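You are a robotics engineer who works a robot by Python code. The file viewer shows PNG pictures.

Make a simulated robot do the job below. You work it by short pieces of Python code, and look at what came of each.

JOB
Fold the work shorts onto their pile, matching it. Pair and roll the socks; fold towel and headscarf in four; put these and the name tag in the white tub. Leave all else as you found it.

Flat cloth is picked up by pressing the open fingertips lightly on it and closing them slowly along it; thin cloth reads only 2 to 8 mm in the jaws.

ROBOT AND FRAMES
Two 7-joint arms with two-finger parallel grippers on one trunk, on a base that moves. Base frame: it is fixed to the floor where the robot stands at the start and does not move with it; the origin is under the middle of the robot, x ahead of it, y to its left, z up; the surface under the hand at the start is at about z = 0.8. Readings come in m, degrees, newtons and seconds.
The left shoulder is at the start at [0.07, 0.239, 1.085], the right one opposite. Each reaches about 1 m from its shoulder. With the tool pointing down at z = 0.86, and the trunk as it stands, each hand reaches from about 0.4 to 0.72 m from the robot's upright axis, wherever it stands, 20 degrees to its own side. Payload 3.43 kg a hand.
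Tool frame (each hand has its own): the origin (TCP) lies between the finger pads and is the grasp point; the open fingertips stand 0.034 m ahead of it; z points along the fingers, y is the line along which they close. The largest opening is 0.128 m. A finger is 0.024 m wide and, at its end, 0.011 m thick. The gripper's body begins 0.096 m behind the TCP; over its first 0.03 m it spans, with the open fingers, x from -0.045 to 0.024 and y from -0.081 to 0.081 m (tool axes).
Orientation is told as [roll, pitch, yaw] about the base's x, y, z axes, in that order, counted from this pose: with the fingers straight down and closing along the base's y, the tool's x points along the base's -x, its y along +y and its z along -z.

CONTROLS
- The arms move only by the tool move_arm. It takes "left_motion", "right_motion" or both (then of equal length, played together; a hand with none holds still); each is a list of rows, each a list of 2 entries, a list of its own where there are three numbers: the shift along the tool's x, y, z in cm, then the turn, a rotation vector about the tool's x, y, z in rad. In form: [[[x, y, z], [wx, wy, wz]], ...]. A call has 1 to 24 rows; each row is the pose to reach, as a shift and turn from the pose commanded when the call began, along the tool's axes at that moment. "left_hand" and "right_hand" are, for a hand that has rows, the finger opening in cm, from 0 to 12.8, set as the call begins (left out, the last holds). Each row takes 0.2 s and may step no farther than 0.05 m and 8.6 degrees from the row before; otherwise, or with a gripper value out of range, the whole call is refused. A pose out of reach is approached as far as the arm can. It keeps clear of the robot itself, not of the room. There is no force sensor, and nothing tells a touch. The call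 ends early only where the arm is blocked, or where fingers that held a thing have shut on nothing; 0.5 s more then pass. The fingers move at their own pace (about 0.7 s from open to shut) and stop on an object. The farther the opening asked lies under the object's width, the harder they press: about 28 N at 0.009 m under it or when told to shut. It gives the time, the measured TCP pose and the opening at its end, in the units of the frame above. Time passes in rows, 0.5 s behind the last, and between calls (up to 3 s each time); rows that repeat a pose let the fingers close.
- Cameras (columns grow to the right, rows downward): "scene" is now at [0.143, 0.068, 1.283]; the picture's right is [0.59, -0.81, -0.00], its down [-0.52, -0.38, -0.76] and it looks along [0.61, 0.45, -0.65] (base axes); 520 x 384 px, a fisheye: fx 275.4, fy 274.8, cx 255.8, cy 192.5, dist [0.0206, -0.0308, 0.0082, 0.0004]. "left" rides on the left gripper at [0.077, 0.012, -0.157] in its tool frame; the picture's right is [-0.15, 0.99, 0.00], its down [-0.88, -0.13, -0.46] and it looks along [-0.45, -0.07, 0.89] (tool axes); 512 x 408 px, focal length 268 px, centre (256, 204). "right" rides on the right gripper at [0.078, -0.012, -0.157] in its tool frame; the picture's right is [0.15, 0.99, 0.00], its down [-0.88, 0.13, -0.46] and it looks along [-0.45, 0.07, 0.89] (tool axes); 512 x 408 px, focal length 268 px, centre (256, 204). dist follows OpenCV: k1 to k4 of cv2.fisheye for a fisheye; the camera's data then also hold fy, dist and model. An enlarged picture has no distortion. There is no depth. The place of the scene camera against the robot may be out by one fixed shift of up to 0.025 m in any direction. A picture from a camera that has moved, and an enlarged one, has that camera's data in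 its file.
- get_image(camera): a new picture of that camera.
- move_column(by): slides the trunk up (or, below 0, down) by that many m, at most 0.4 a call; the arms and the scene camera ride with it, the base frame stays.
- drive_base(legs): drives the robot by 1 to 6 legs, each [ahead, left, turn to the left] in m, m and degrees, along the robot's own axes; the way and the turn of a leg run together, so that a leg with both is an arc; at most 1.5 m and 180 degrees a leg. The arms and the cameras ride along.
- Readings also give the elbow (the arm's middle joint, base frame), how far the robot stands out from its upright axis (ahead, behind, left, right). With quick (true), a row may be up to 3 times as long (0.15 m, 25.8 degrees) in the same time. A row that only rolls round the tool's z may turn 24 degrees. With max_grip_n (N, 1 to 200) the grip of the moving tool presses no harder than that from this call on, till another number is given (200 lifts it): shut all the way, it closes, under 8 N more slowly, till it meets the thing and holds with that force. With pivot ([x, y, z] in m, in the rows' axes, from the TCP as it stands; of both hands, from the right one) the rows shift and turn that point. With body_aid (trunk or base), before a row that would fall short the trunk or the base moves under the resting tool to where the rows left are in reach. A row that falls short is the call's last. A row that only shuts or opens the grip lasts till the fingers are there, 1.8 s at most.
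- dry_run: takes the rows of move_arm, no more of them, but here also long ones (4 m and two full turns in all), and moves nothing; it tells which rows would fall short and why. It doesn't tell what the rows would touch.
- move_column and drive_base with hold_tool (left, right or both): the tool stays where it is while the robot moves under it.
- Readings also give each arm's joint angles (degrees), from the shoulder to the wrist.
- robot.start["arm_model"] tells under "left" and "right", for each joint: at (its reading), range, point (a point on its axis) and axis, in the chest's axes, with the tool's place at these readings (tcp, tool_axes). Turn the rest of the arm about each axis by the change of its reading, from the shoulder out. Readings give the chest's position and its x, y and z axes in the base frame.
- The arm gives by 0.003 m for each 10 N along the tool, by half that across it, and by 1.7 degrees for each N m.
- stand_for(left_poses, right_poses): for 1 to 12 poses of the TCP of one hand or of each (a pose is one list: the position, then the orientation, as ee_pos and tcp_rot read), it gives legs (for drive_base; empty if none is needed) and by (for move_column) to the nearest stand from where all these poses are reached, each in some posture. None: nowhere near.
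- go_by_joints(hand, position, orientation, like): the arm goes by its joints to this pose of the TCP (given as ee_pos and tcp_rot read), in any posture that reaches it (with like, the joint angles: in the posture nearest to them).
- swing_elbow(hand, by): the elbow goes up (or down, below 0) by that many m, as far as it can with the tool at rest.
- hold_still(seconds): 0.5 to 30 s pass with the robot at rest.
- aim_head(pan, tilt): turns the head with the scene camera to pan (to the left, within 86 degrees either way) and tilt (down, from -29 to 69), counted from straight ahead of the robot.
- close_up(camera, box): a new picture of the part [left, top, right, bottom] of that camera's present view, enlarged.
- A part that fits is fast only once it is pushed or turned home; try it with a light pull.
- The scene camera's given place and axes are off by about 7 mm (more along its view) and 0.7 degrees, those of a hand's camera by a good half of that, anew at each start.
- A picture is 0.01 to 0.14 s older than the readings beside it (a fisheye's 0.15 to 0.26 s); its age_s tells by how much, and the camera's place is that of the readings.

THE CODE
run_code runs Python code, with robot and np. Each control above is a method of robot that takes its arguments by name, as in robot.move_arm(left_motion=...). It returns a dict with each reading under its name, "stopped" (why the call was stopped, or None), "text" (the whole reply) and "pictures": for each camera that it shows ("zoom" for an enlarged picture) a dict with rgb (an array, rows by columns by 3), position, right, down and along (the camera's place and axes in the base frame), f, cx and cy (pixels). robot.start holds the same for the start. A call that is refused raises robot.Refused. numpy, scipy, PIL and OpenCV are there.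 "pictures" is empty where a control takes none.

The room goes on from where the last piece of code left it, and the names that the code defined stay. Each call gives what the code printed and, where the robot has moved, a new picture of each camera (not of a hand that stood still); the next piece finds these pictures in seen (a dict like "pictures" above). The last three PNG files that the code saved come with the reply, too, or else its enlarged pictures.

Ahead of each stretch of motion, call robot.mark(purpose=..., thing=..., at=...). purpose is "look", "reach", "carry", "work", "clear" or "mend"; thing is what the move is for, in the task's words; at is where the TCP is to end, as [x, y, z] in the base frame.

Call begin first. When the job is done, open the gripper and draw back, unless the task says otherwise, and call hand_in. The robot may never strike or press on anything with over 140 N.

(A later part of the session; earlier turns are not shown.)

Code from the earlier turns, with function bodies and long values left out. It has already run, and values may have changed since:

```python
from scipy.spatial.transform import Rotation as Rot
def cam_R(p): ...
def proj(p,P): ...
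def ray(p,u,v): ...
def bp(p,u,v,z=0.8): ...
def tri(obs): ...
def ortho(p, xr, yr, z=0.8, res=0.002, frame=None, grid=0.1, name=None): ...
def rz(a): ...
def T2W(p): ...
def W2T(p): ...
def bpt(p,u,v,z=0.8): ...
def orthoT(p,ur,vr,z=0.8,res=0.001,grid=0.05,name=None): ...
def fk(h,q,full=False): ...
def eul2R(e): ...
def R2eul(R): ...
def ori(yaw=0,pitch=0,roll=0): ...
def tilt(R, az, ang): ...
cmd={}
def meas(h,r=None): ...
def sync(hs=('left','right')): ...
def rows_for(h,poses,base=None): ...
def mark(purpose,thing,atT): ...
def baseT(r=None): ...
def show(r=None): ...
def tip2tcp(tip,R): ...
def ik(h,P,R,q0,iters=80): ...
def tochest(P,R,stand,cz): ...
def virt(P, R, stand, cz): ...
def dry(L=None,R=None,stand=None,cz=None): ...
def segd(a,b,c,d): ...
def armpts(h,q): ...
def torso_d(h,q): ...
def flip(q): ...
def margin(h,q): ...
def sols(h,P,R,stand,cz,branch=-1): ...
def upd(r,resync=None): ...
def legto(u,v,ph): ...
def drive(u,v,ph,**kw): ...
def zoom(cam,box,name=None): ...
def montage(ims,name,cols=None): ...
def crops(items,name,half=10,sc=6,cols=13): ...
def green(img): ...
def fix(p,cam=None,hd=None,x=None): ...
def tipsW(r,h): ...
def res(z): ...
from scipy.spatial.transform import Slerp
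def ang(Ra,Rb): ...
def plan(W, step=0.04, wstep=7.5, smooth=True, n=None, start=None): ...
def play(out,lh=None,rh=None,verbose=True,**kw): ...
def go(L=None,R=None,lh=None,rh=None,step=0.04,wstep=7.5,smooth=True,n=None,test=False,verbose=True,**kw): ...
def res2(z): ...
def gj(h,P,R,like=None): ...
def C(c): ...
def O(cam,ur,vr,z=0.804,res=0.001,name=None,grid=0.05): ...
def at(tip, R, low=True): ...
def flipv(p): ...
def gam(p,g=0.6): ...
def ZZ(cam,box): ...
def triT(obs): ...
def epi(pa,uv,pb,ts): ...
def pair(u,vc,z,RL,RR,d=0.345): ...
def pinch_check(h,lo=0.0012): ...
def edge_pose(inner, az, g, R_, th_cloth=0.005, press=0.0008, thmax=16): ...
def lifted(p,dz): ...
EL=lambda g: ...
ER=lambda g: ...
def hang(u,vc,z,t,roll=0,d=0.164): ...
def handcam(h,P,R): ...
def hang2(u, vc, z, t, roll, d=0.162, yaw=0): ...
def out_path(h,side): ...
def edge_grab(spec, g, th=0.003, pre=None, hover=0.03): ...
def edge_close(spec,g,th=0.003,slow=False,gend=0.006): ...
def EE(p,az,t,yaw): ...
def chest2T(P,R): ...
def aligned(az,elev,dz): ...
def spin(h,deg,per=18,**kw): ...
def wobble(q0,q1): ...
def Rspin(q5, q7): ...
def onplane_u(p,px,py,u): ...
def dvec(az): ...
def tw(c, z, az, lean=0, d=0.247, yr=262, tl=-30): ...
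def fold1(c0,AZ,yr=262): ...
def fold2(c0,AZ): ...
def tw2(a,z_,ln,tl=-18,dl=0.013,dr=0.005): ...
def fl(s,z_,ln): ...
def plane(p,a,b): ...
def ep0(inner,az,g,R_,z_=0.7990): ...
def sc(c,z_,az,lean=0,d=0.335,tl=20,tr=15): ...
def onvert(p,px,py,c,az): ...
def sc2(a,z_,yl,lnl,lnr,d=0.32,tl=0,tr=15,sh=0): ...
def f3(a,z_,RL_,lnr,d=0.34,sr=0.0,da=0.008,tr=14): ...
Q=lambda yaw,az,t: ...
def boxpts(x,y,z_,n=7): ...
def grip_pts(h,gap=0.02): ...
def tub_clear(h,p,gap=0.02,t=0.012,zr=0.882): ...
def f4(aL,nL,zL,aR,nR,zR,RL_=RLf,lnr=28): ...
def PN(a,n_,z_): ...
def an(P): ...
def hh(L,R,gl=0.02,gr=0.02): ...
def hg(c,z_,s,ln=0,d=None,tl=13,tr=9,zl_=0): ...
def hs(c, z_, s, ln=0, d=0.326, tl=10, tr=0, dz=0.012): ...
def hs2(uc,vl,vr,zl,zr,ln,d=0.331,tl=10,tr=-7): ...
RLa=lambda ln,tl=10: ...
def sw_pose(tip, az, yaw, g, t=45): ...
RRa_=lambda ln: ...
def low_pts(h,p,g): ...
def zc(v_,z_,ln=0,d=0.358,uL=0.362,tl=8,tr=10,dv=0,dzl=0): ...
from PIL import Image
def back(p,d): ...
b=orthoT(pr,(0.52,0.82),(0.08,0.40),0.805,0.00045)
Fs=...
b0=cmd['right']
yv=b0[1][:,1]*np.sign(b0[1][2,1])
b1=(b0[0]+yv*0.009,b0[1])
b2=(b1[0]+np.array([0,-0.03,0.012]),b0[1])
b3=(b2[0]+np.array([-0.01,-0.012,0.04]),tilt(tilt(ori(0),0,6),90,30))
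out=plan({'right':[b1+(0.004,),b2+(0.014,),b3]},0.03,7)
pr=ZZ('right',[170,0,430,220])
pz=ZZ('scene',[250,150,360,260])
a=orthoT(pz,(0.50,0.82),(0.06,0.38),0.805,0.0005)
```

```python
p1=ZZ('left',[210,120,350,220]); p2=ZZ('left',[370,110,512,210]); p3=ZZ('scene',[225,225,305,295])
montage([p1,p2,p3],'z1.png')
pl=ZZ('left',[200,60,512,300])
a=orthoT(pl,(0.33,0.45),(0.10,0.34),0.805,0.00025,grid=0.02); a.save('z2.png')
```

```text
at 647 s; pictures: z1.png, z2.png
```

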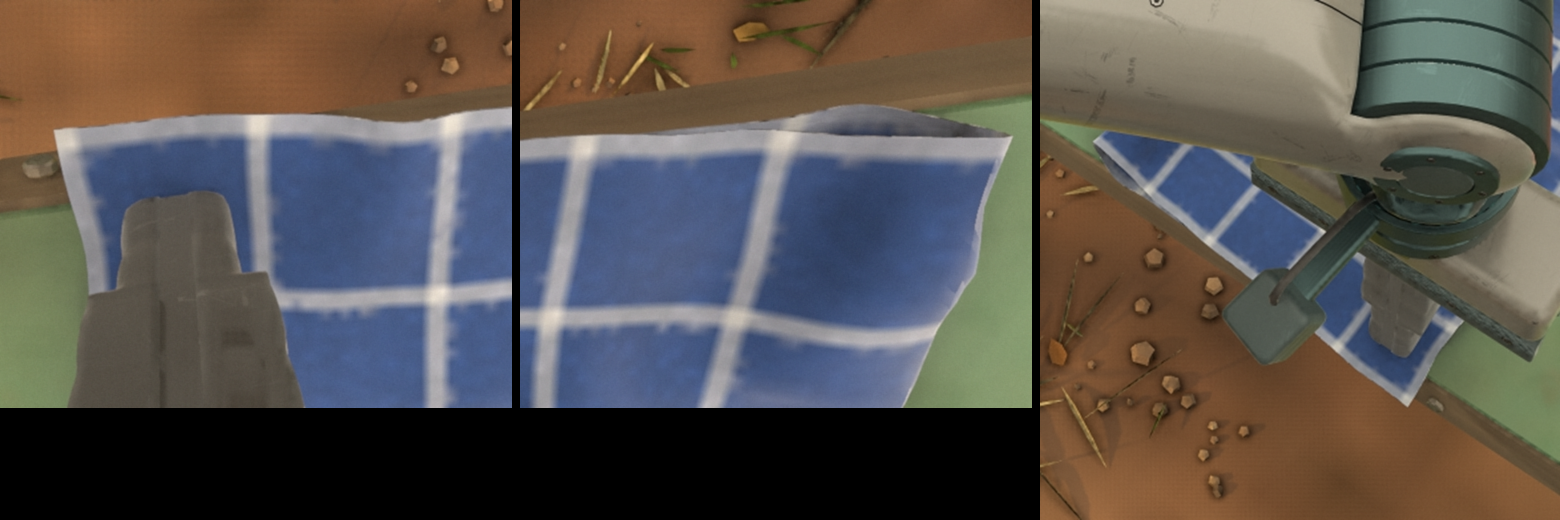

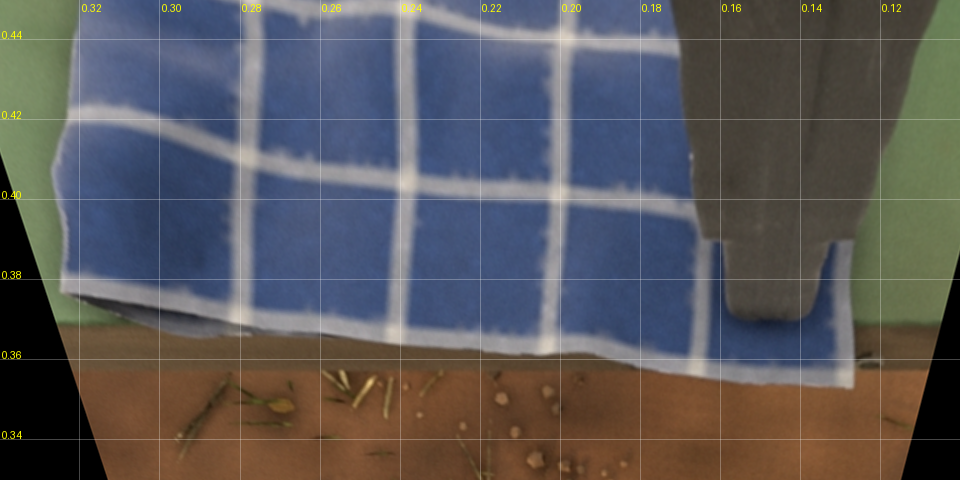

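```python
RL=ori(0)
d0=at((0.420,0.222,0.8020),RL); d1=at((0.399,0.222,0.8020),RL)
Lw=[lifted(cmd['left'],0.022)+(0.015,),at((0.412,0.20,0.838),RL),lifted(d0,0.014),d0+(0.008,),d1+(0.007,),lifted(d1,0.02)+(0.012,),at((0.40,0.235,0.90),RL)]
rb=at((0.54,-0.04,0.97),tilt(ori(25),35,15))
oL=plan({'left':Lw},0.025,7.5)['left']; oR=plan({'right':[at((0.68,0.04,0.94),tilt(tilt(ori(5),0,8),90,22)),rb]},0.03,6,n=len(oL))['right']
print(len(oL),min(hh(a,b,0.1,0.034) for a,b in zip(oL,oR)))
print(dry(oL,oR))
```

```text
15 0.134
every row is in reach
at 647 s; pictures: scene
```

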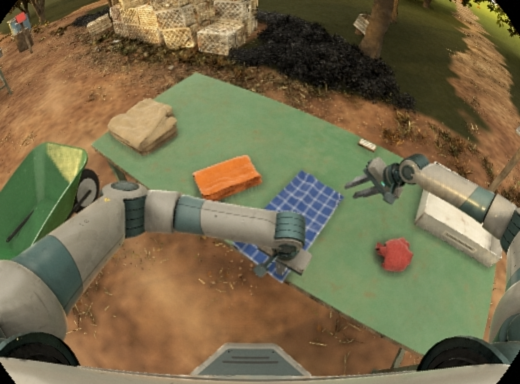

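```python
d0=at((0.420,0.222,0.8015),RL); d1=at((0.399,0.222,0.8015),RL)
Lw=[lifted(cmd['left'],0.022)+(0.012,),at((0.412,0.20,0.838),RL)+(0.02,),lifted(d0,0.014)+(0.02,),d0+(0.008,),d1+(0.007,),lifted(d1,0.02)+(0.012,),at((0.40,0.235,0.90),RL)]
oL=plan({'left':Lw},0.03,7.5,smooth=True)['left']; oR=plan({'right':[at((0.68,0.04,0.94),tilt(tilt(ori(5),0,8),90,22)),rb]},0.03,6,n=len(oL))['right']
print([tuple((p[0]+p[1][:,2]*0.034).round(4)) for p in oL])
mark('work','headscarf',d1[0])
play({'left':oL[:2],'right':oR[:2]},verbose=False)
play({'left':oL[2:],'right':oR[2:]},lh=10,rh=6)
pl=ZZ('left',[100,60,412,300])
a=orthoT(pl,(0.31,0.45),(0.09,0.35),0.805,0.00028,grid=0.02); a.save('z2.png')
```

```text
[(np.float64(0.385), np.float64(0.148), np.float64(0.8153)), (np.float64(0.385), np.float64(0.1482), np.float64(0.8246)), (np.float64(0.3911), np.float64(0.1593), np.float64(0.831)), (np.float64(0.4025), np.float64(0.1802), np.float64(0.836)), (np.float64(0.4118), np.float64(0.1996), np.float64(0.838)), (np.float64(0.418), np.float64(0.2161), np.float64(0.8263)), (np.float64(0.42), np.float64(0.222), np.float64(0.8124)), (np.float64(0.42), np.float64(0.222), np.float64(0.8031)), (np.float64(0.4185), np.float64(0.222), np.float64(0.8015)), (np.float64(0.4098), np.float64(0.222), np.float64(0.8015)), (np.float64(0.4009), np.float64(0.222), np.float64(0.8015)), (np.float64(0.399), np.float64(0.222), np.float64(0.8034)), (np.float64(0.399), np.float64(0.222), np.float64(0.8169)), (np.float64(0.3991), np.float64(0.2232), np.float64(0.8359)), (np.float64(0.3995), np.float64(0.2279), np.float64(0.864)), (np.float64(0.4), np.float64(0.235), np.float64(0.9))]
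left T [0.4001 0.2346 0.9341] rpy [0.1 0.  0.1] gap 0.1004 err [ 0.1 -0.4  0.1] q [65.4, 13.6, -92.4, 102.0, 64.6, -87.2, 54.9] elb [0.18 0.49 1.2 ]
right T [ 0.5323 -0.0461  1.0021] rpy [  2.8 -15.   24.8] gap 0.0598 err [-0.5 -1.1 -0.7] q [59.5, 69.9, -84.7, 137.1, 51.0, -76.4, 80.7] elb [ 0.52 -0.41  1.29]
base [-1.400e-02 -2.200e-02  3.445e+01] chest z 1.3801 head [0.0, 52.0] t 652.0 stopped None
at 652 s; pictures: scene, right, left, z2.png
```

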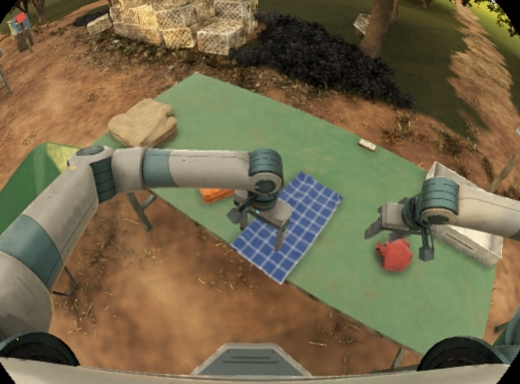

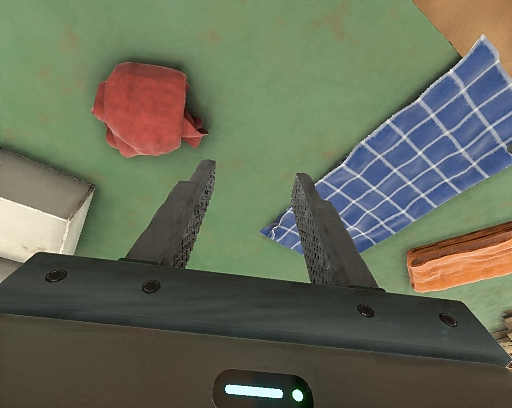

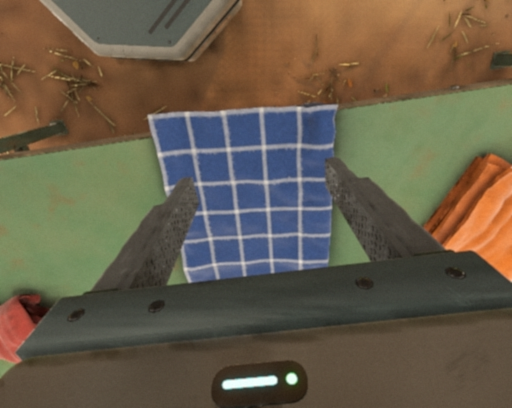

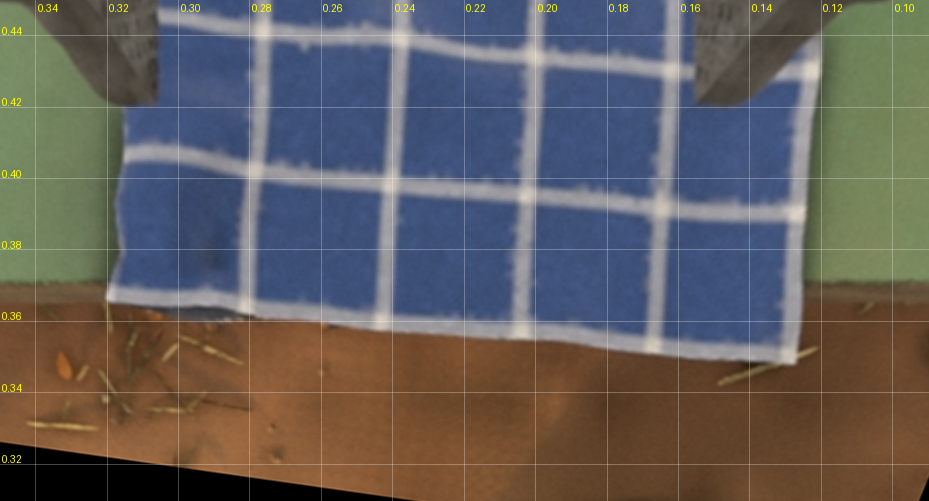

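```python
d0=at((0.416,0.222,0.8004),RL); d1=at((0.400,0.222,0.8004),RL)
o1=plan({'left':[lifted(d0,0.014),d0+(0.008,)]},0.03)['left']
mid=((d0[0]+d1[0])/2,RL)
rows=o1+[d0,d0,mid,d1,d1,lifted(d1,0.012),lifted(d1,0.04),at((0.398,0.23,0.875),RL),at((0.395,0.235,0.90),RL)]
mark('work','headscarf',d1[0])
play({'left':rows})
pl=ZZ('left',[100,60,412,300])
a=orthoT(pl,(0.31,0.45),(0.09,0.35),0.805,0.00028,grid=0.02); a.save('z2.png')
```

```text
left T [0.3951 0.2346 0.9344] rpy [0.1 0.  0.1] gap 0.1004 err [ 0.1 -0.4  0.4] q [65.1, 14.0, -92.3, 103.0, 64.3, -87.5, 55.4] elb [0.18 0.49 1.2 ]
right T [ 0.5321 -0.0459  1.0021] rpy [  2.8 -14.9  24.8] gap 0.0598 err [-0.7 -0.9 -0.7] q [59.5, 69.9, -84.7, 137.0, 51.0, -76.3, 80.7] elb [ 0.52 -0.41  1.29]
base [-1.400e-02 -2.200e-02  3.445e+01] chest z 1.3805 head [0.0, 52.0] t 655.5 stopped None
at 655 s; pictures: scene, left, z2.png
```

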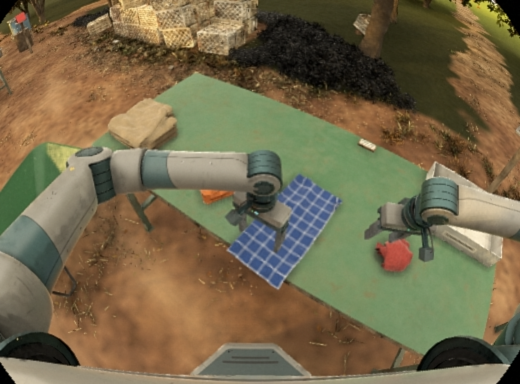

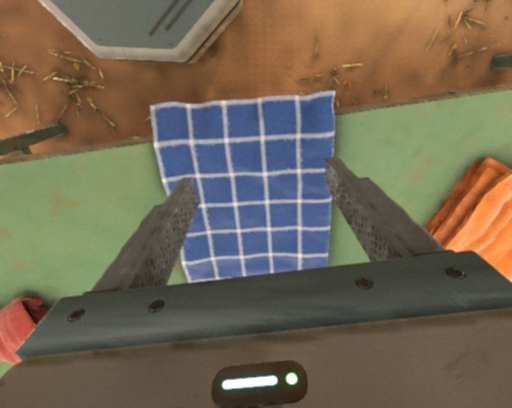

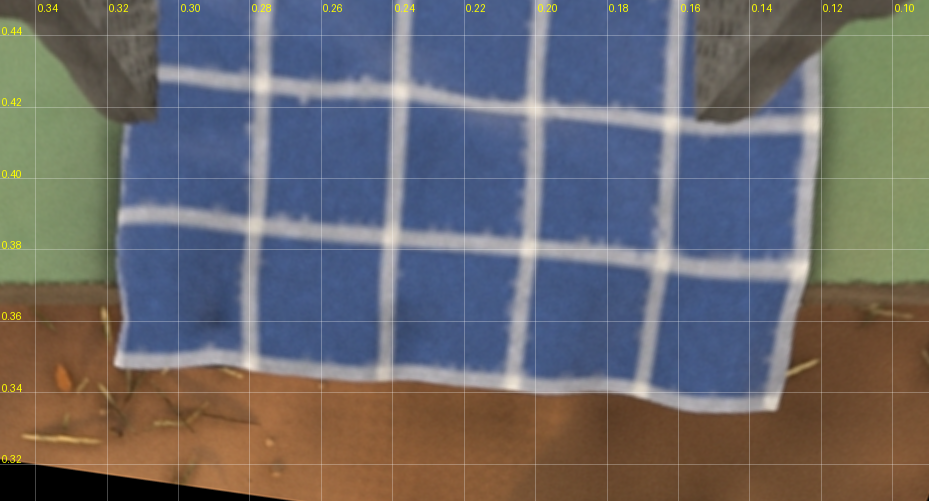

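```python
def rv(R_,deg): return Rot.from_rotvec([0,np.radians(deg),0]).as_matrix()@R_
AZ=12; TL=74
RLs=tilt(ori(-AZ-90),-AZ,TL); RRs=tilt(ori(AZ+90),AZ,TL)
def pitchof(R_): z=R_[:,2]; return np.degrees(np.arctan2(z[0],-z[2]))
P0=pitchof(RLs); print(P0, pitchof(rv(RLs,10)))
vL,vR=0.293,0.155
def fl(u_,z_,pit,vl=None,vr=None,du=0):
    return at((u_+du,vL if vl is None else vl,z_),rv(RLs,P0-pit)),at((u_,vR if vr is None else vr,z_),rv(RRs,P0-pit))
seq=[(0.305,0.817,P0),(0.335,0.808,P0),(0.364,0.80,P0),(0.35,0.86,60),(0.32,0.93,45),(0.29,0.985,28),(0.335,0.985,10),(0.40,0.935,-8),(0.46,0.878,-22),(0.50,0.84,-30),(0.525,0.82,-33),(0.555,0.85,-30)]
ws=[fl(*s) for s in seq]
print([hh(*w,0.06,0.06) for w in ws])
for stand in[(-0.12,0.22,0),(-0.15,0.22,0),(-0.09,0.22,0)]:
  for cz in(1.38,1.30):
    print(stand,cz,dry([w[0] for w in ws],[w[1] for w in ws],stand,cz)[:700])
```

```text
73.66142452349305 63.66142452349305
[0.042, 0.042, 0.042, 0.042, 0.042, 0.042, 0.042, 0.042, 0.042, 0.042, 0.042, 0.042]
(-0.12, 0.22, 0) 1.38 left hand would fall short: row 6, 11, 12 (row 6: joint 4 at its end (1 is at the shoulder); short by 0.03 m and 8.0 degrees; the last pose is in reach with the trunk moved by -0.15 m; with body_aid the robot looks for a place from which the rows are in reach)
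right hand would fall short: row 6, 11, 12 (row 6: joint 4 at its end (1 is at the shoulder); short by 0.032 m and 9.0 degrees; the last pose is in reach with the trunk moved by -0.15 m; with body_aid the robot looks for a place from which the rows are in reach)
(-0.12, 0.22, 0) 1.3 left hand would fall short: row 5, 6, 7, 11, 12 (row 5: joint 4 at its end (1 is at the shoulder); short by 0.029 m and 5.0 degrees; the last pose is in reach with the trunk moved by -0.05 m; with body_aid the robot looks for a place from which the rows are in reach)
right hand would fall short: row 5, 6, 7, 8, 11, 12 (row 5: joint 4 at its end (1 is at the shoulder); short by 0.03 m and 6.0 degrees; the last pose is in reach with the trunk moved by -0.05 m; with body_aid the robot looks for a place from which the rows are in reach)
(-0.15, 0.22, 0) 1.38 left hand would fall short: row 10, 11, 12 (row 10: the arm is stretched; short by 0.015 m and 2.0 degrees; no clear posture reaches the last pose from here; it does with the base 0.1 m ahead and 0.0 to the left and the trunk moved by -0.15; with body_aid the robot looks for a place from which the rows are in reach)
right hand would fall short: row 10, 11, 12 (row 10: the arm is stretched; short by 0.013 m and 2.0 degrees; no clear posture reaches the last pose from here; it does with the base 0.1 m ahead and 0.0 to the left and the trunk moved by -0.15; it does with the tool turned by [24.0, -17.0, -6.0] degrees about the base axes; with body_aid the robot looks for a place from which the r
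(-0.15, 0.22, 0) 1.3 left hand would fall short: row 5, 6, 7, 11, 12 (row 5: joint 4 at its end (1 is at the shoulder); short by 0.008 m and 1.0 degrees; no clear posture reaches the last pose from here; it does with the base 0.1 m ahead and 0.0 to the left and the trunk moved by -0.15; it does with the tool turned by [25.0, -15.0, 6.0] degrees about the base axes; with body_aid the robot looks for a place from which the rows are in reach)
right hand would fall short: row 5, 6, 7, 11, 12 (row 5: joint 4 at its end (1 is at the shoulder); short by 0.009 m and 1.0 degrees; no clear posture reaches the last pose from here; it does with the base 0.1 m ahead and 0.0 to the left; it does with the tool turned by [24.0,
(-0.09, 0.22, 0) 1.38 left hand would fall short: row 6, 7, 11, 12 (row 6: joint 4 at its end (1 is at the shoulder); short by 0.051 m and 14.0 degrees; the last pose is in reach with the trunk moved by -0.05 m; with body_aid the robot looks for a place from which the rows are in reach)
right hand would fall short: row 6, 7, 11, 12 (row 6: joint 4 at its end (1 is at the shoulder); short by 0.052 m and 15.0 degrees; the last pose is in reach with the trunk moved by -0.05 m; with body_aid the robot looks for a place from which the rows are in reach)
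(-0.09, 0.22, 0) 1.3 left hand would fall short: row 5, 6, 7, 8 (row 5: joint 4 at its end (1 is at the shoulder); short by 0.044 m and 8.0 degrees; another posture of the arm reaches the last pose; with body_aid the robot looks for a place from which the rows are in reach)
right hand would fall short: row 1, 5, 6, 7, 8 (row 1: joint 4 at its end (1 is at the shoulder); short by 0.224 m and 95.0 degrees; another posture of the arm reaches the last pose; with body_aid the robot looks for a place from which the rows are in reach)
at 655 s; pictures: scene
```

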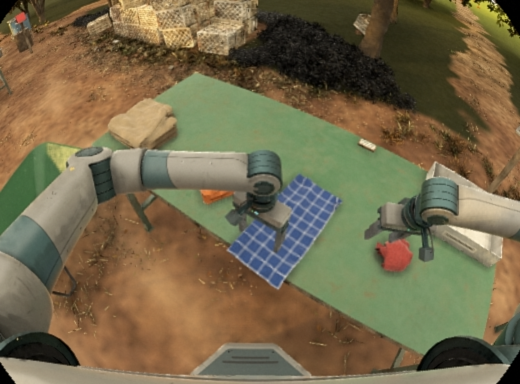

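```python
for fin in(-22,-26,-29):
  seq=[(0.305,0.817,P0),(0.335,0.808,P0),(0.364,0.80,P0),(0.352,0.85,58),(0.335,0.91,40),(0.32,0.97,22),(0.315,1.015,10),(0.335,0.985,4),(0.40,0.935,-8),(0.46,0.878,-18),(0.50,0.84,fin+2),(0.525,0.82,fin),(0.55,0.84,fin+8)]
  ws=[fl(*s) for s in seq]
  for stand,cz in[((-0.11,0.224,0),1.38),((-0.11,0.224,0),1.35)]:
    print(fin,stand,cz,dry([w[0] for w in ws],[w[1] for w in ws],stand,cz)[:330].replace('\n',' | '))
```

```text
-22 (-0.11, 0.224, 0) 1.38 every row is in reach
-22 (-0.11, 0.224, 0) 1.35 every row is in reach
-26 (-0.11, 0.224, 0) 1.38 every row is in reach
-26 (-0.11, 0.224, 0) 1.35 every row is in reach
-29 (-0.11, 0.224, 0) 1.38 left hand would fall short: row 12 (row 12: the arm is stretched; short by 0.01 m and 1.0 degrees; another posture of the arm reaches the last pose; with body_aid the robot looks for a place from which the rows are in reach) | right hand would fall short: row 12 (row 12: the arm is stretched; short by 0.007 m and 0.0 degrees; anot
-29 (-0.11, 0.224, 0) 1.35 every row is in reach
at 655 s; pictures: scene
```

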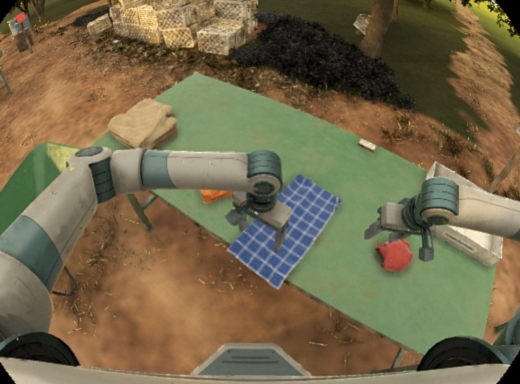

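```python
mark('reach','headscarf',(0.27,0.30,0.83))
drive(-0.11,0.224,0); show()
pre=fl(0.31,0.815,P0)
def slerp(Ra,Rb,f): return Slerp([0,1],Rot.from_matrix([Ra,Rb]))(f).as_matrix()
Lw=[at((0.335,0.27,0.885),slerp(cmd['left'][1],RLs,0.55)),pre[0]]
Rw=[at((0.32,0.04,0.90),slerp(cmd['right'][1],RRs,0.6)),pre[1]]
out=go(L=Lw,R=Rw,test=True)
print(min(hh(a,b,0.1,0.07) for a,b in zip(out['left'],out['right'])))
def tabclear(h,o,g):
    m=9
    for P,R_ in o:
        X=grip_pts(h,g)@R_.T+P
        d=np.hypot(np.maximum(0,0.33-X[:,0]),np.maximum(0,X[:,2]-0.805)); m=min(m,d.min())
    return round(m,3)
print(tabclear('left',out['left'],0.06),tabclear('right',out['right'],0.07))
```

```text
left T [0.3712 0.1971 0.9342] rpy [  0.1   0.  -34.7] gap 0.1004 err [0. 0. 0.] q [65.1, 14.1, -92.4, 103.0, 64.3, -87.5, 55.4] elb [0.34 0.53 1.2 ]
right T [ 0.3247 -0.1115  1.0031] rpy [  2.8 -15.   -9.8] gap 0.0598 err [0. 0. 0.] q [59.6, 69.8, -84.7, 137.1, 51.1, -76.4, 80.7] elb [ 0.11 -0.41  1.29]
base [-0.117  0.222 -0.15 ] chest z 1.3805 head [0.0, 52.0] t 658.0 stopped None
16 rows: every row is in reach
0.023
0.025 0.027
at 658 s; pictures: scene, right, left
```

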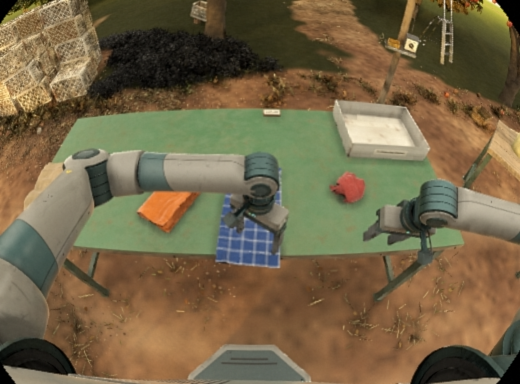

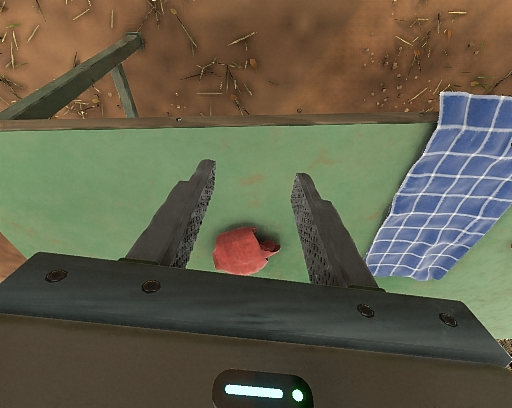

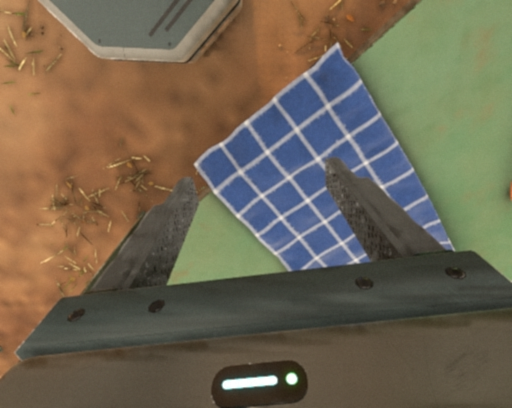

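```python
Lw=[at((0.335,0.29,0.885),slerp(cmd['left'][1],RLs,0.55)),pre[0]]
Rw=[at((0.32,0.03,0.90),slerp(cmd['right'][1],RRs,0.6)),pre[1]]
out=plan({'left':Lw,'right':Rw},0.04,7.5)
print(min(hh(a,b,0.06,0.07) for a,b in zip(out['left'],out['right'])))
mark('reach','headscarf',pre[0][0])
play(out,lh=5.5,rh=6.5)
p1=ZZ('left',[130,30,400,245]); p2=ZZ('right',[112,30,382,245]); p3=ZZ('scene',[200,215,300,290])
montage([p1,p2,p3],'z1.png')
```

```text
0.04
left T [0.2774 0.2996 0.8248] rpy [ 7.410e+01 -1.000e-01 -1.019e+02] gap 0.0554 err [-0.6 -0.2  0.4] q [47.2, 15.1, -143.5, 106.9, -39.4, -109.3, 38.5] elb [0.24 0.55 1.08]
right T [0.2781 0.148  0.8245] rpy [-74.   -0.2 101.8] gap 0.0649 err [ 0.1 -0.2  0.1] q [33.5, 26.3, -120.9, 106.7, -53.9, -93.5, 23.3] elb [ 0.16 -0.18  1.04]
base [-0.117  0.222 -0.15 ] chest z 1.3801 head [0.0, 52.0] t 662.3 stopped None
at 662 s; pictures: scene, right, left, z1.png
```

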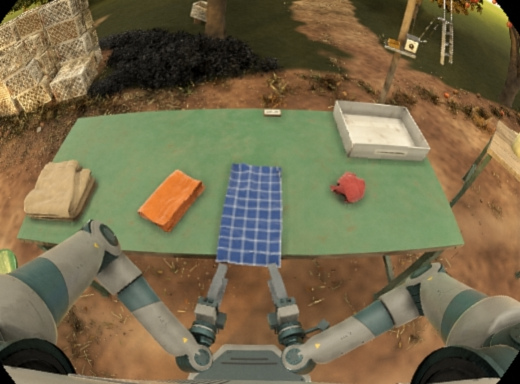

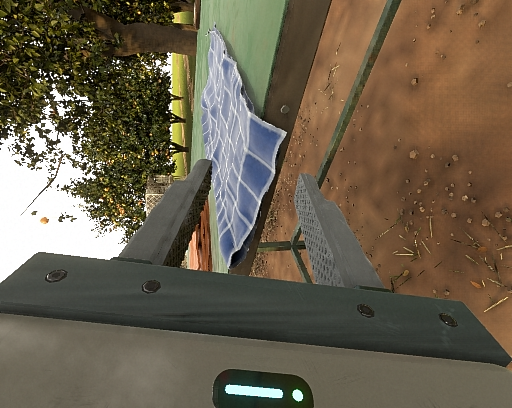

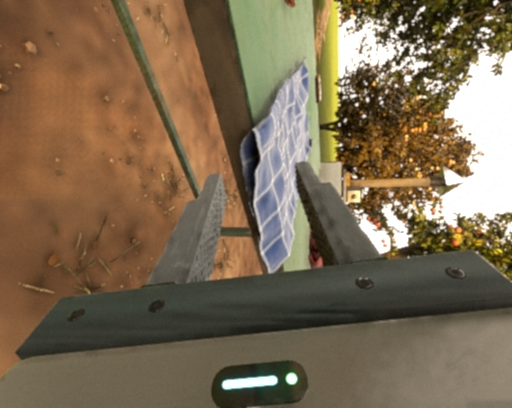

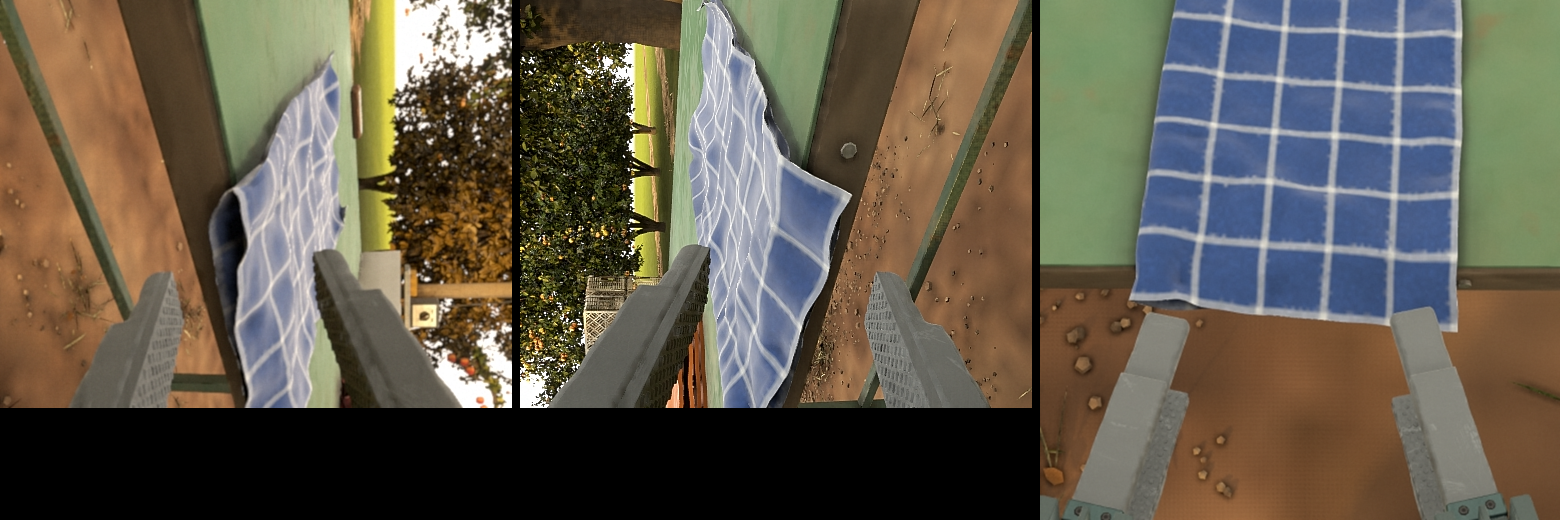

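```python
print('open corner',triT([(p2,331,194),(p3,418,331)]),'fold corner',triT([(p1,232,188),(p3,89,299)]))
q2=ZZ('right',[230,100,320,250]); q1=ZZ('left',[215,110,305,270]); montage([q1,q2],'z1.png')
```

```text
open corner (array([0.3402, 0.1265, 0.7851]), 1.4) fold corner (array([0.3503, 0.3199, 0.806 ]), 2.1)
at 662 s; pictures: z1.png
```

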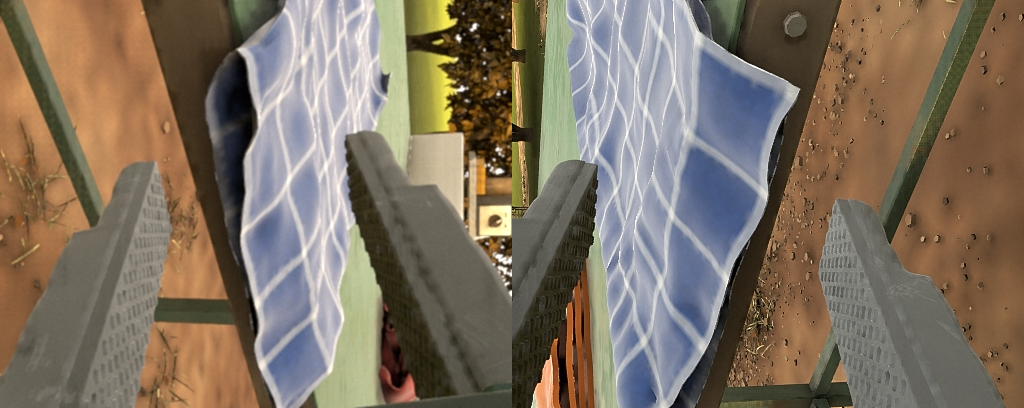

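```python
vL,vR=0.296,0.150
g0=fl(0.3625,0.7995,P0,du=0.002); g0=(lifted(g0[0],0.002),g0[1])
mid=fl(0.338,0.803,P0)
mark('reach','headscarf',g0[0][0])
out=plan({'left':[mid[0],g0[0]+(0.012,)],'right':[mid[1],g0[1]+(0.012,)]},0.02)
play(out,verbose=False)
play({'left':[g0[0]]*2,'right':[g0[1]]*2},lh=0,rh=0,max_grip_n=30)
p1=ZZ('left',[170,60,350,230]); p2=ZZ('right',[170,60,350,230]); p3=ZZ('scene',[200,215,300,290])
montage([p1,p2,p3],'z1.png')
```

```text
left T [0.3324 0.303  0.8115] rpy [ 7.430e+01 -1.000e-01 -1.019e+02] gap 0.0023 err [-0.1  0.2  0.6] q [45.0, 21.3, -132.3, 101.6, -43.6, -95.7, 34.9] elb [0.23 0.59 1.08]
right T [0.3309 0.1426 0.8103] rpy [-74.3  -0.2 101.9] gap 0.0023 err [ 0.4 -0.6  1.4] q [36.7, 26.4, -119.2, 101.3, -50.9, -87.4, 27.3] elb [ 0.18 -0.18  1.05]
base [-0.117  0.222 -0.15 ] chest z 1.3804 head [0.0, 52.0] t 665.0 stopped None
at 665 s; pictures: scene, right, left, z1.png
```

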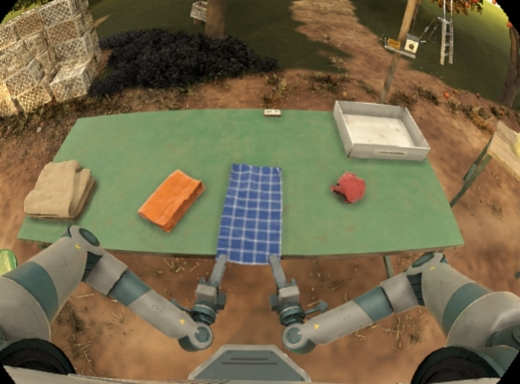

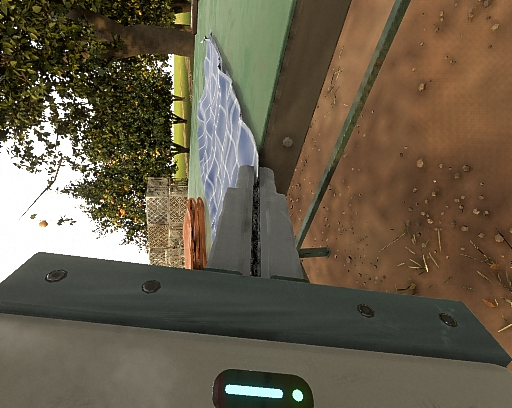

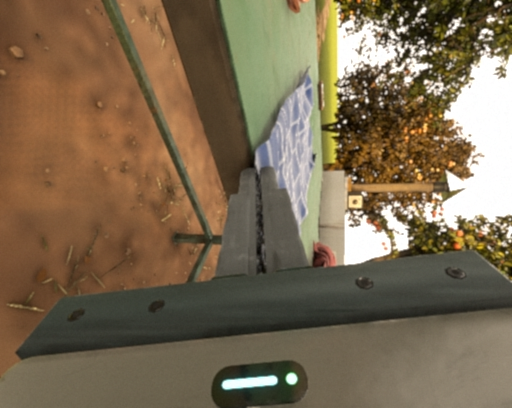

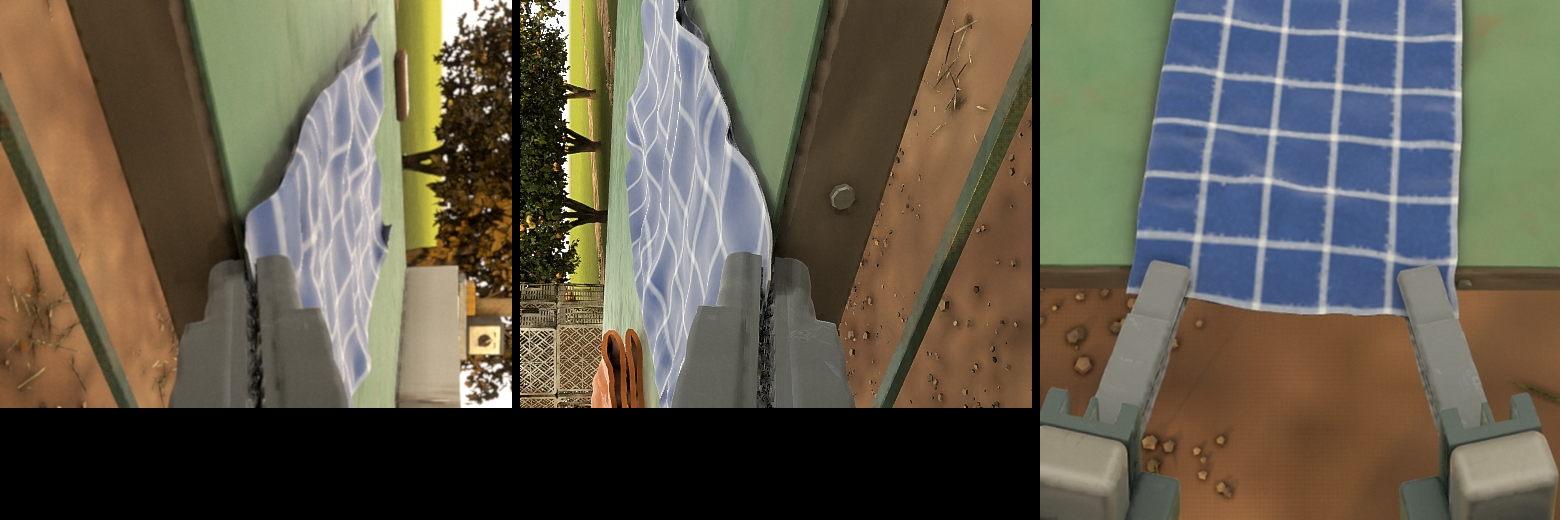

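```python
def fl2(u_,z_,pit,du=0,dz=0,dv=0):
    a,b=fl(u_,z_,pit,vL+dv,vR+dv,du); return lifted(a,dz),b
ws=[fl2(0.350,0.85,58,0.003,0.002),fl2(0.333,0.91,40,0.005,0.004),fl2(0.318,0.965,24,0.007,0.006),fl2(0.312,1.0,13,0.008,0.007)]
mark('work','headscarf',ws[-1][0][0])
go(L=[w[0] for w in ws],R=[w[1] for w in ws],step=0.028,wstep=6.5)
p1=ZZ('left',[100,0,412,250]); p2=ZZ('right',[100,0,412,250]); p3=ZZ('scene',[190,170,310,290])
montage([p1,p2,p3],'z1.png')
```

```text
left T [0.3126 0.3023 1.0388] rpy [ 13.9 -10.5 -95.9] gap 0.0023 err [ 0.1 -0.5 -0.7] q [75.3, 35.5, -97.1, 138.7, 54.7, -80.9, 10.9] elb [0.31 0.68 1.28]
right T [0.3045 0.1414 1.0314] rpy [-13.8 -10.6  95.7] gap 0.0023 err [-0.  -1.8 -1.1] q [67.4, 35.6, -90.0, 139.5, 52.7, -86.7, 8.2] elb [ 0.29 -0.24  1.24]
base [-0.117  0.222 -0.15 ] chest z 1.3805 head [0.0, 52.0] t 668.4 stopped None
at 668 s; pictures: scene, right, left, z1.png
```

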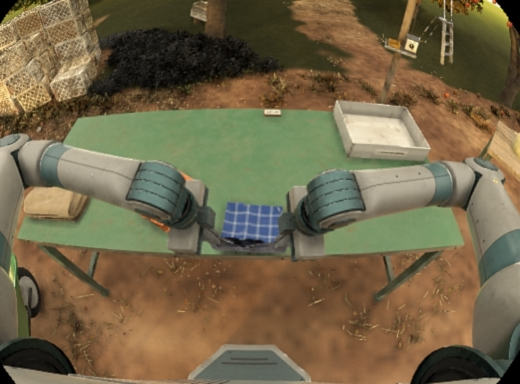

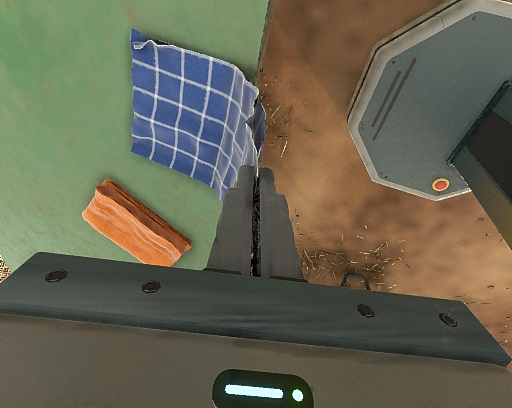

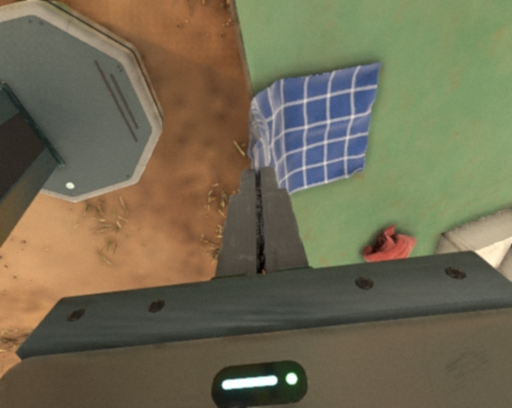

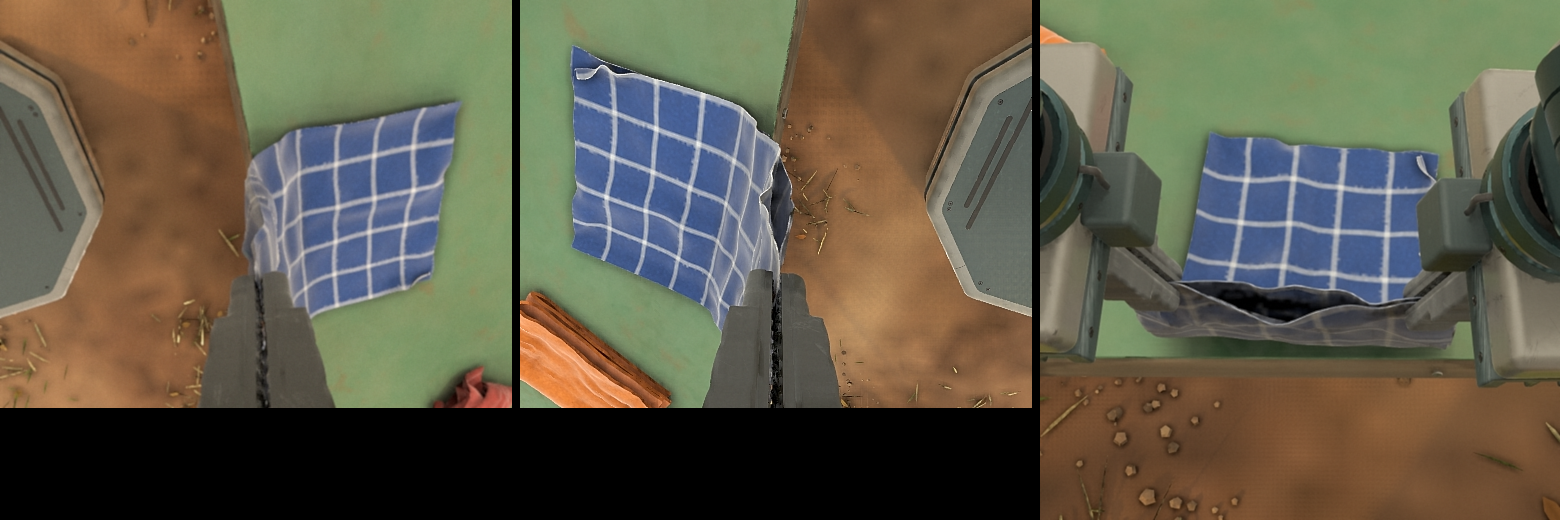

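```python
print('fold far',triT([(p1,460,101),(p2,52,246),(p3,171,132)]),'open far',triT([(p2,53,46),(p3,399,154)]))
print(bpt(p1,460,101,0.806),bpt(p2,52,246,0.806),bpt(p2,53,46,0.804),bpt(p1,432,280,0.806))
a=orthoT(p1,(0.33,0.60),(0.08,0.36),0.806,0.0005,grid=0.02); b=orthoT(p2,(0.33,0.60),(0.08,0.36),0.806,0.0005,grid=0.02); montage([a,b],'z1.png')
```

```text
fold far (array([0.563 , 0.2955, 0.8106]), 3.9) open far (array([0.5492, 0.1099, 0.8019]), 4.1)
[0.56569464 0.293466   0.806     ] [0.56320793 0.29739767 0.806     ] [0.5439722  0.10934642 0.804     ] [0.54962916 0.11008406 0.806     ]
at 668 s; pictures: z1.png
```

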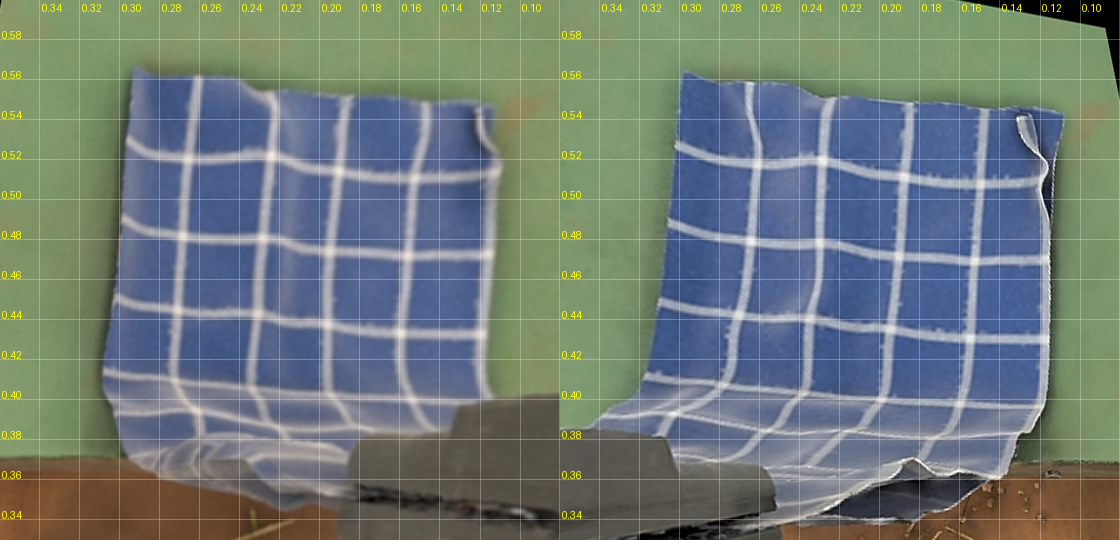

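```python
w=fl2(0.305,1.0,6,-0.010,0.007)
print(dry([w[0]],[w[1]]))
mark('work','headscarf',w[0][0])
go(L=[w[0]],R=[w[1]],step=0.012,wstep=4)
p1=ZZ('left',[100,0,412,250]); p2=ZZ('right',[100,0,412,250]); p3=ZZ('scene',[190,170,310,290])
a=orthoT(p1,(0.31,0.58),(0.08,0.36),0.806,0.0005,grid=0.02); b=orthoT(p2,(0.31,0.58),(0.08,0.36),0.806,0.0005,grid=0.02); montage([a,b,p3],'z1.png')
```

```text
every row is in reach
left T [0.2919 0.3024 1.0397] rpy [  6.8 -11.1 -94.6] gap 0.0023 err [ 0.4 -0.4 -0.4] q [75.5, 35.7, -95.8, 138.0, 62.8, -79.5, 9.9] elb [0.31 0.68 1.29]
right T [0.3021 0.1415 1.0325] rpy [ -6.8 -11.2  94.7] gap 0.0023 err [ 0.6 -1.7 -0.6] q [68.4, 36.0, -88.3, 136.0, 62.1, -84.2, 4.8] elb [ 0.29 -0.24  1.25]
base [-0.117  0.222 -0.15 ] chest z 1.3805 head [0.0, 52.0] t 669.3 stopped None
at 670 s; pictures: scene, right, left, z1.png
```

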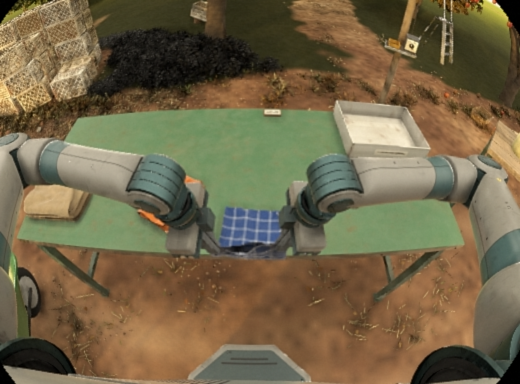

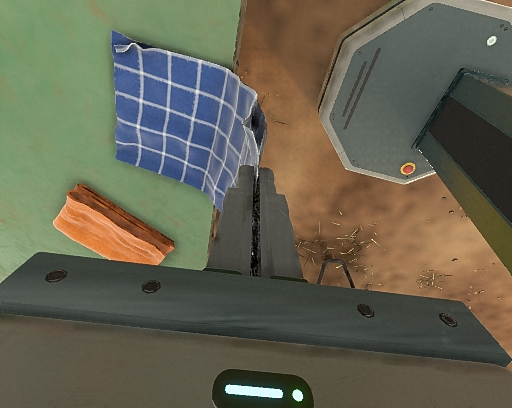

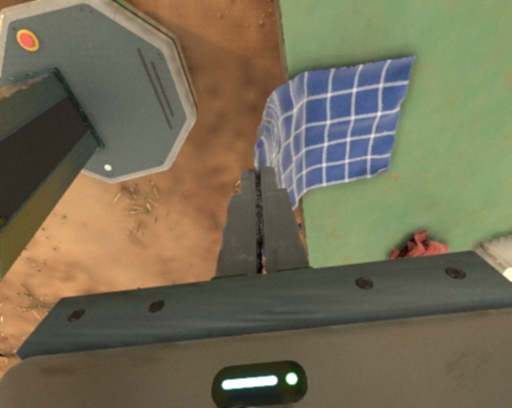

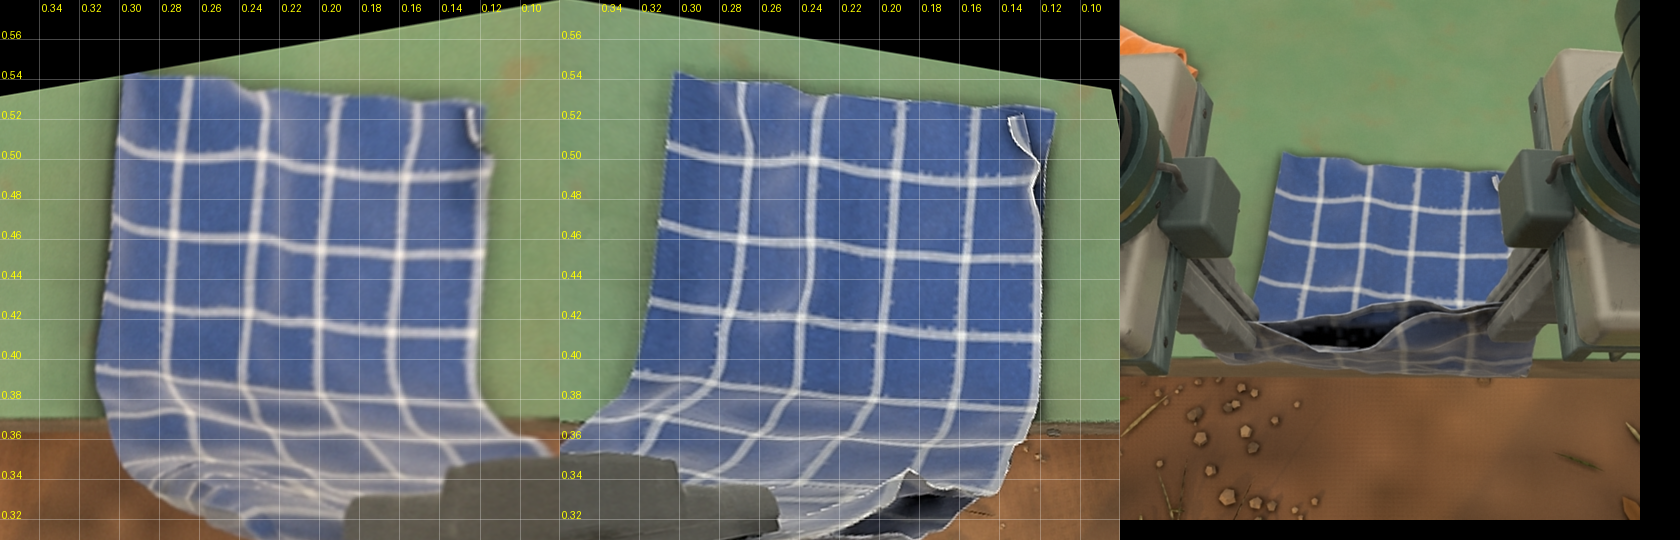

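```python
def fl3(u_,z_,pit,du,dz,dv):
    a,b=fl(u_,z_,pit,vL+dv-0.001,vR+dv,du); return lifted(a,dz),b
ws=[fl3(0.345,0.985,0,0.014,0.008,-0.004),fl3(0.39,0.94,-11,0.020,0.005,-0.008),fl3(0.44,0.892,-22,0.023,0.003,-0.012),fl3(0.478,0.852,-30,0.025,0.001,-0.015),fl3(0.503,0.823,-34,0.025,0,-0.016)]
Lw=[w[0] for w in ws]; Rw=[w[1] for w in ws]; Lw[-1]+=(0.016,); Rw[-1]+=(0.016,)
out=go(L=Lw,R=Rw,step=0.028,test=True)
for cz in(1.33,1.30): print(cz,dry(out['left'][3:],out['right'][3:],tuple(baseT()),cz)[:300])
```

```text
13 rows: left hand would fall short: row 12, 13 (row 12: the arm is stretched; short by 0.017 m and 2.0 degrees; the last pose is in reach with the trunk moved by -0.15 m; with body_aid the robot looks for a place from which the rows are in reach)
right hand would fall short: row 13 (row 13: the arm is stretched; short by 0.009 m and 1.0 degrees; the last pose is in reach with the trunk moved by -0.05 m; with body_aid the robot looks for a place from which the rows are in reach)
1.33 left hand would fall short: row 10 (row 10: the arm is stretched; short by 0.014 m and 2.0 degrees; the last pose is in reach with the trunk moved by -0.05 m; with body_aid the robot looks for a place from which the rows are in reach)
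1.3 left hand would fall short: row 10 (row 10: the arm is stretched; short by 0.006 m and 1.0 degrees; the last pose is in reach with the trunk moved by -0.05 m; with body_aid the robot looks for a place from which the rows are in reach)
at 670 s; pictures: scene
```

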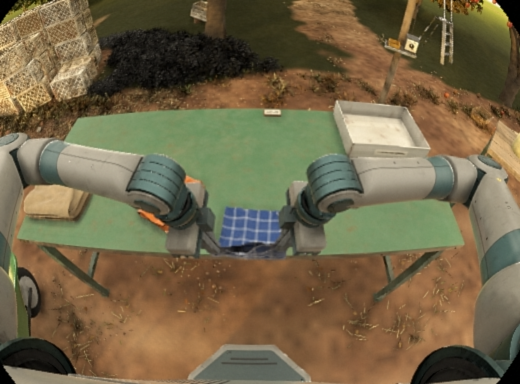

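```python
def fl4(u_,z_,pl_,pr_,du,dz,dv): return fl3(u_,z_,pl_,du,dz,dv)[0],fl3(u_,z_,pr_,du,dz,dv)[1]
for pl_,pr_ in((-26,-30),(-24,-29),(-22,-27)):
    ws=[fl4(0.345,0.985,0,0,0.014,0.008,-0.004),fl4(0.39,0.94,-10,-11,0.020,0.005,-0.008),fl4(0.44,0.892,-18,-21,0.023,0.003,-0.012),fl4(0.478,0.852,pl_+1,pr_+2,0.025,0.001,-0.015),fl4(0.503,0.823,pl_,pr_,0.025,0,-0.016)]
    Lw=[w[0] for w in ws]; Rw=[w[1] for w in ws]; Lw[-1]+=(0.016,); Rw[-1]+=(0.016,)
    out=plan({'left':Lw,'right':Rw},0.028,7.5); t_=dry(out['left'],out['right']); print(pl_,t_[:150])
    if t_.startswith('every'): break
print(min(hh(a,b,0.0,0.0) for a,b in zip(out['left'],out['right'])))
if t_.startswith('every'):
    mark('work','headscarf',ws[-1][0][0]); play(out)
    p1=ZZ('left',[60,20,412,280]); p2=ZZ('right',[100,20,452,280]); p3=ZZ('scene',[195,175,305,285]); montage([p1,p2,p3],'z1.png')
```

```text
-26 every row is in reach
0.05
left T [0.5451 0.2843 0.8511] rpy [-26.  -11.8 -87.7] gap 0.0023 err [ 2.5 -1.5 -1.8] q [65.5, -4.8, -93.8, 11.1, 105.3, -87.4, -77.6] elb [0.34 0.39 1.2 ]
right T [0.5195 0.126  0.8511] rpy [ 29.9 -11.7  87.2] gap 0.0023 err [-0.2 -1.2 -0.8] q [63.5, 6.0, -86.5, 30.5, 98.8, -89.9, -68.5] elb [ 0.34 -0.03  1.19]
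base [-0.117  0.222 -0.15 ] chest z 1.3798 head [0.0, 52.0] t 673.8 stopped None
at 674 s; pictures: scene, right, left, z1.png
```

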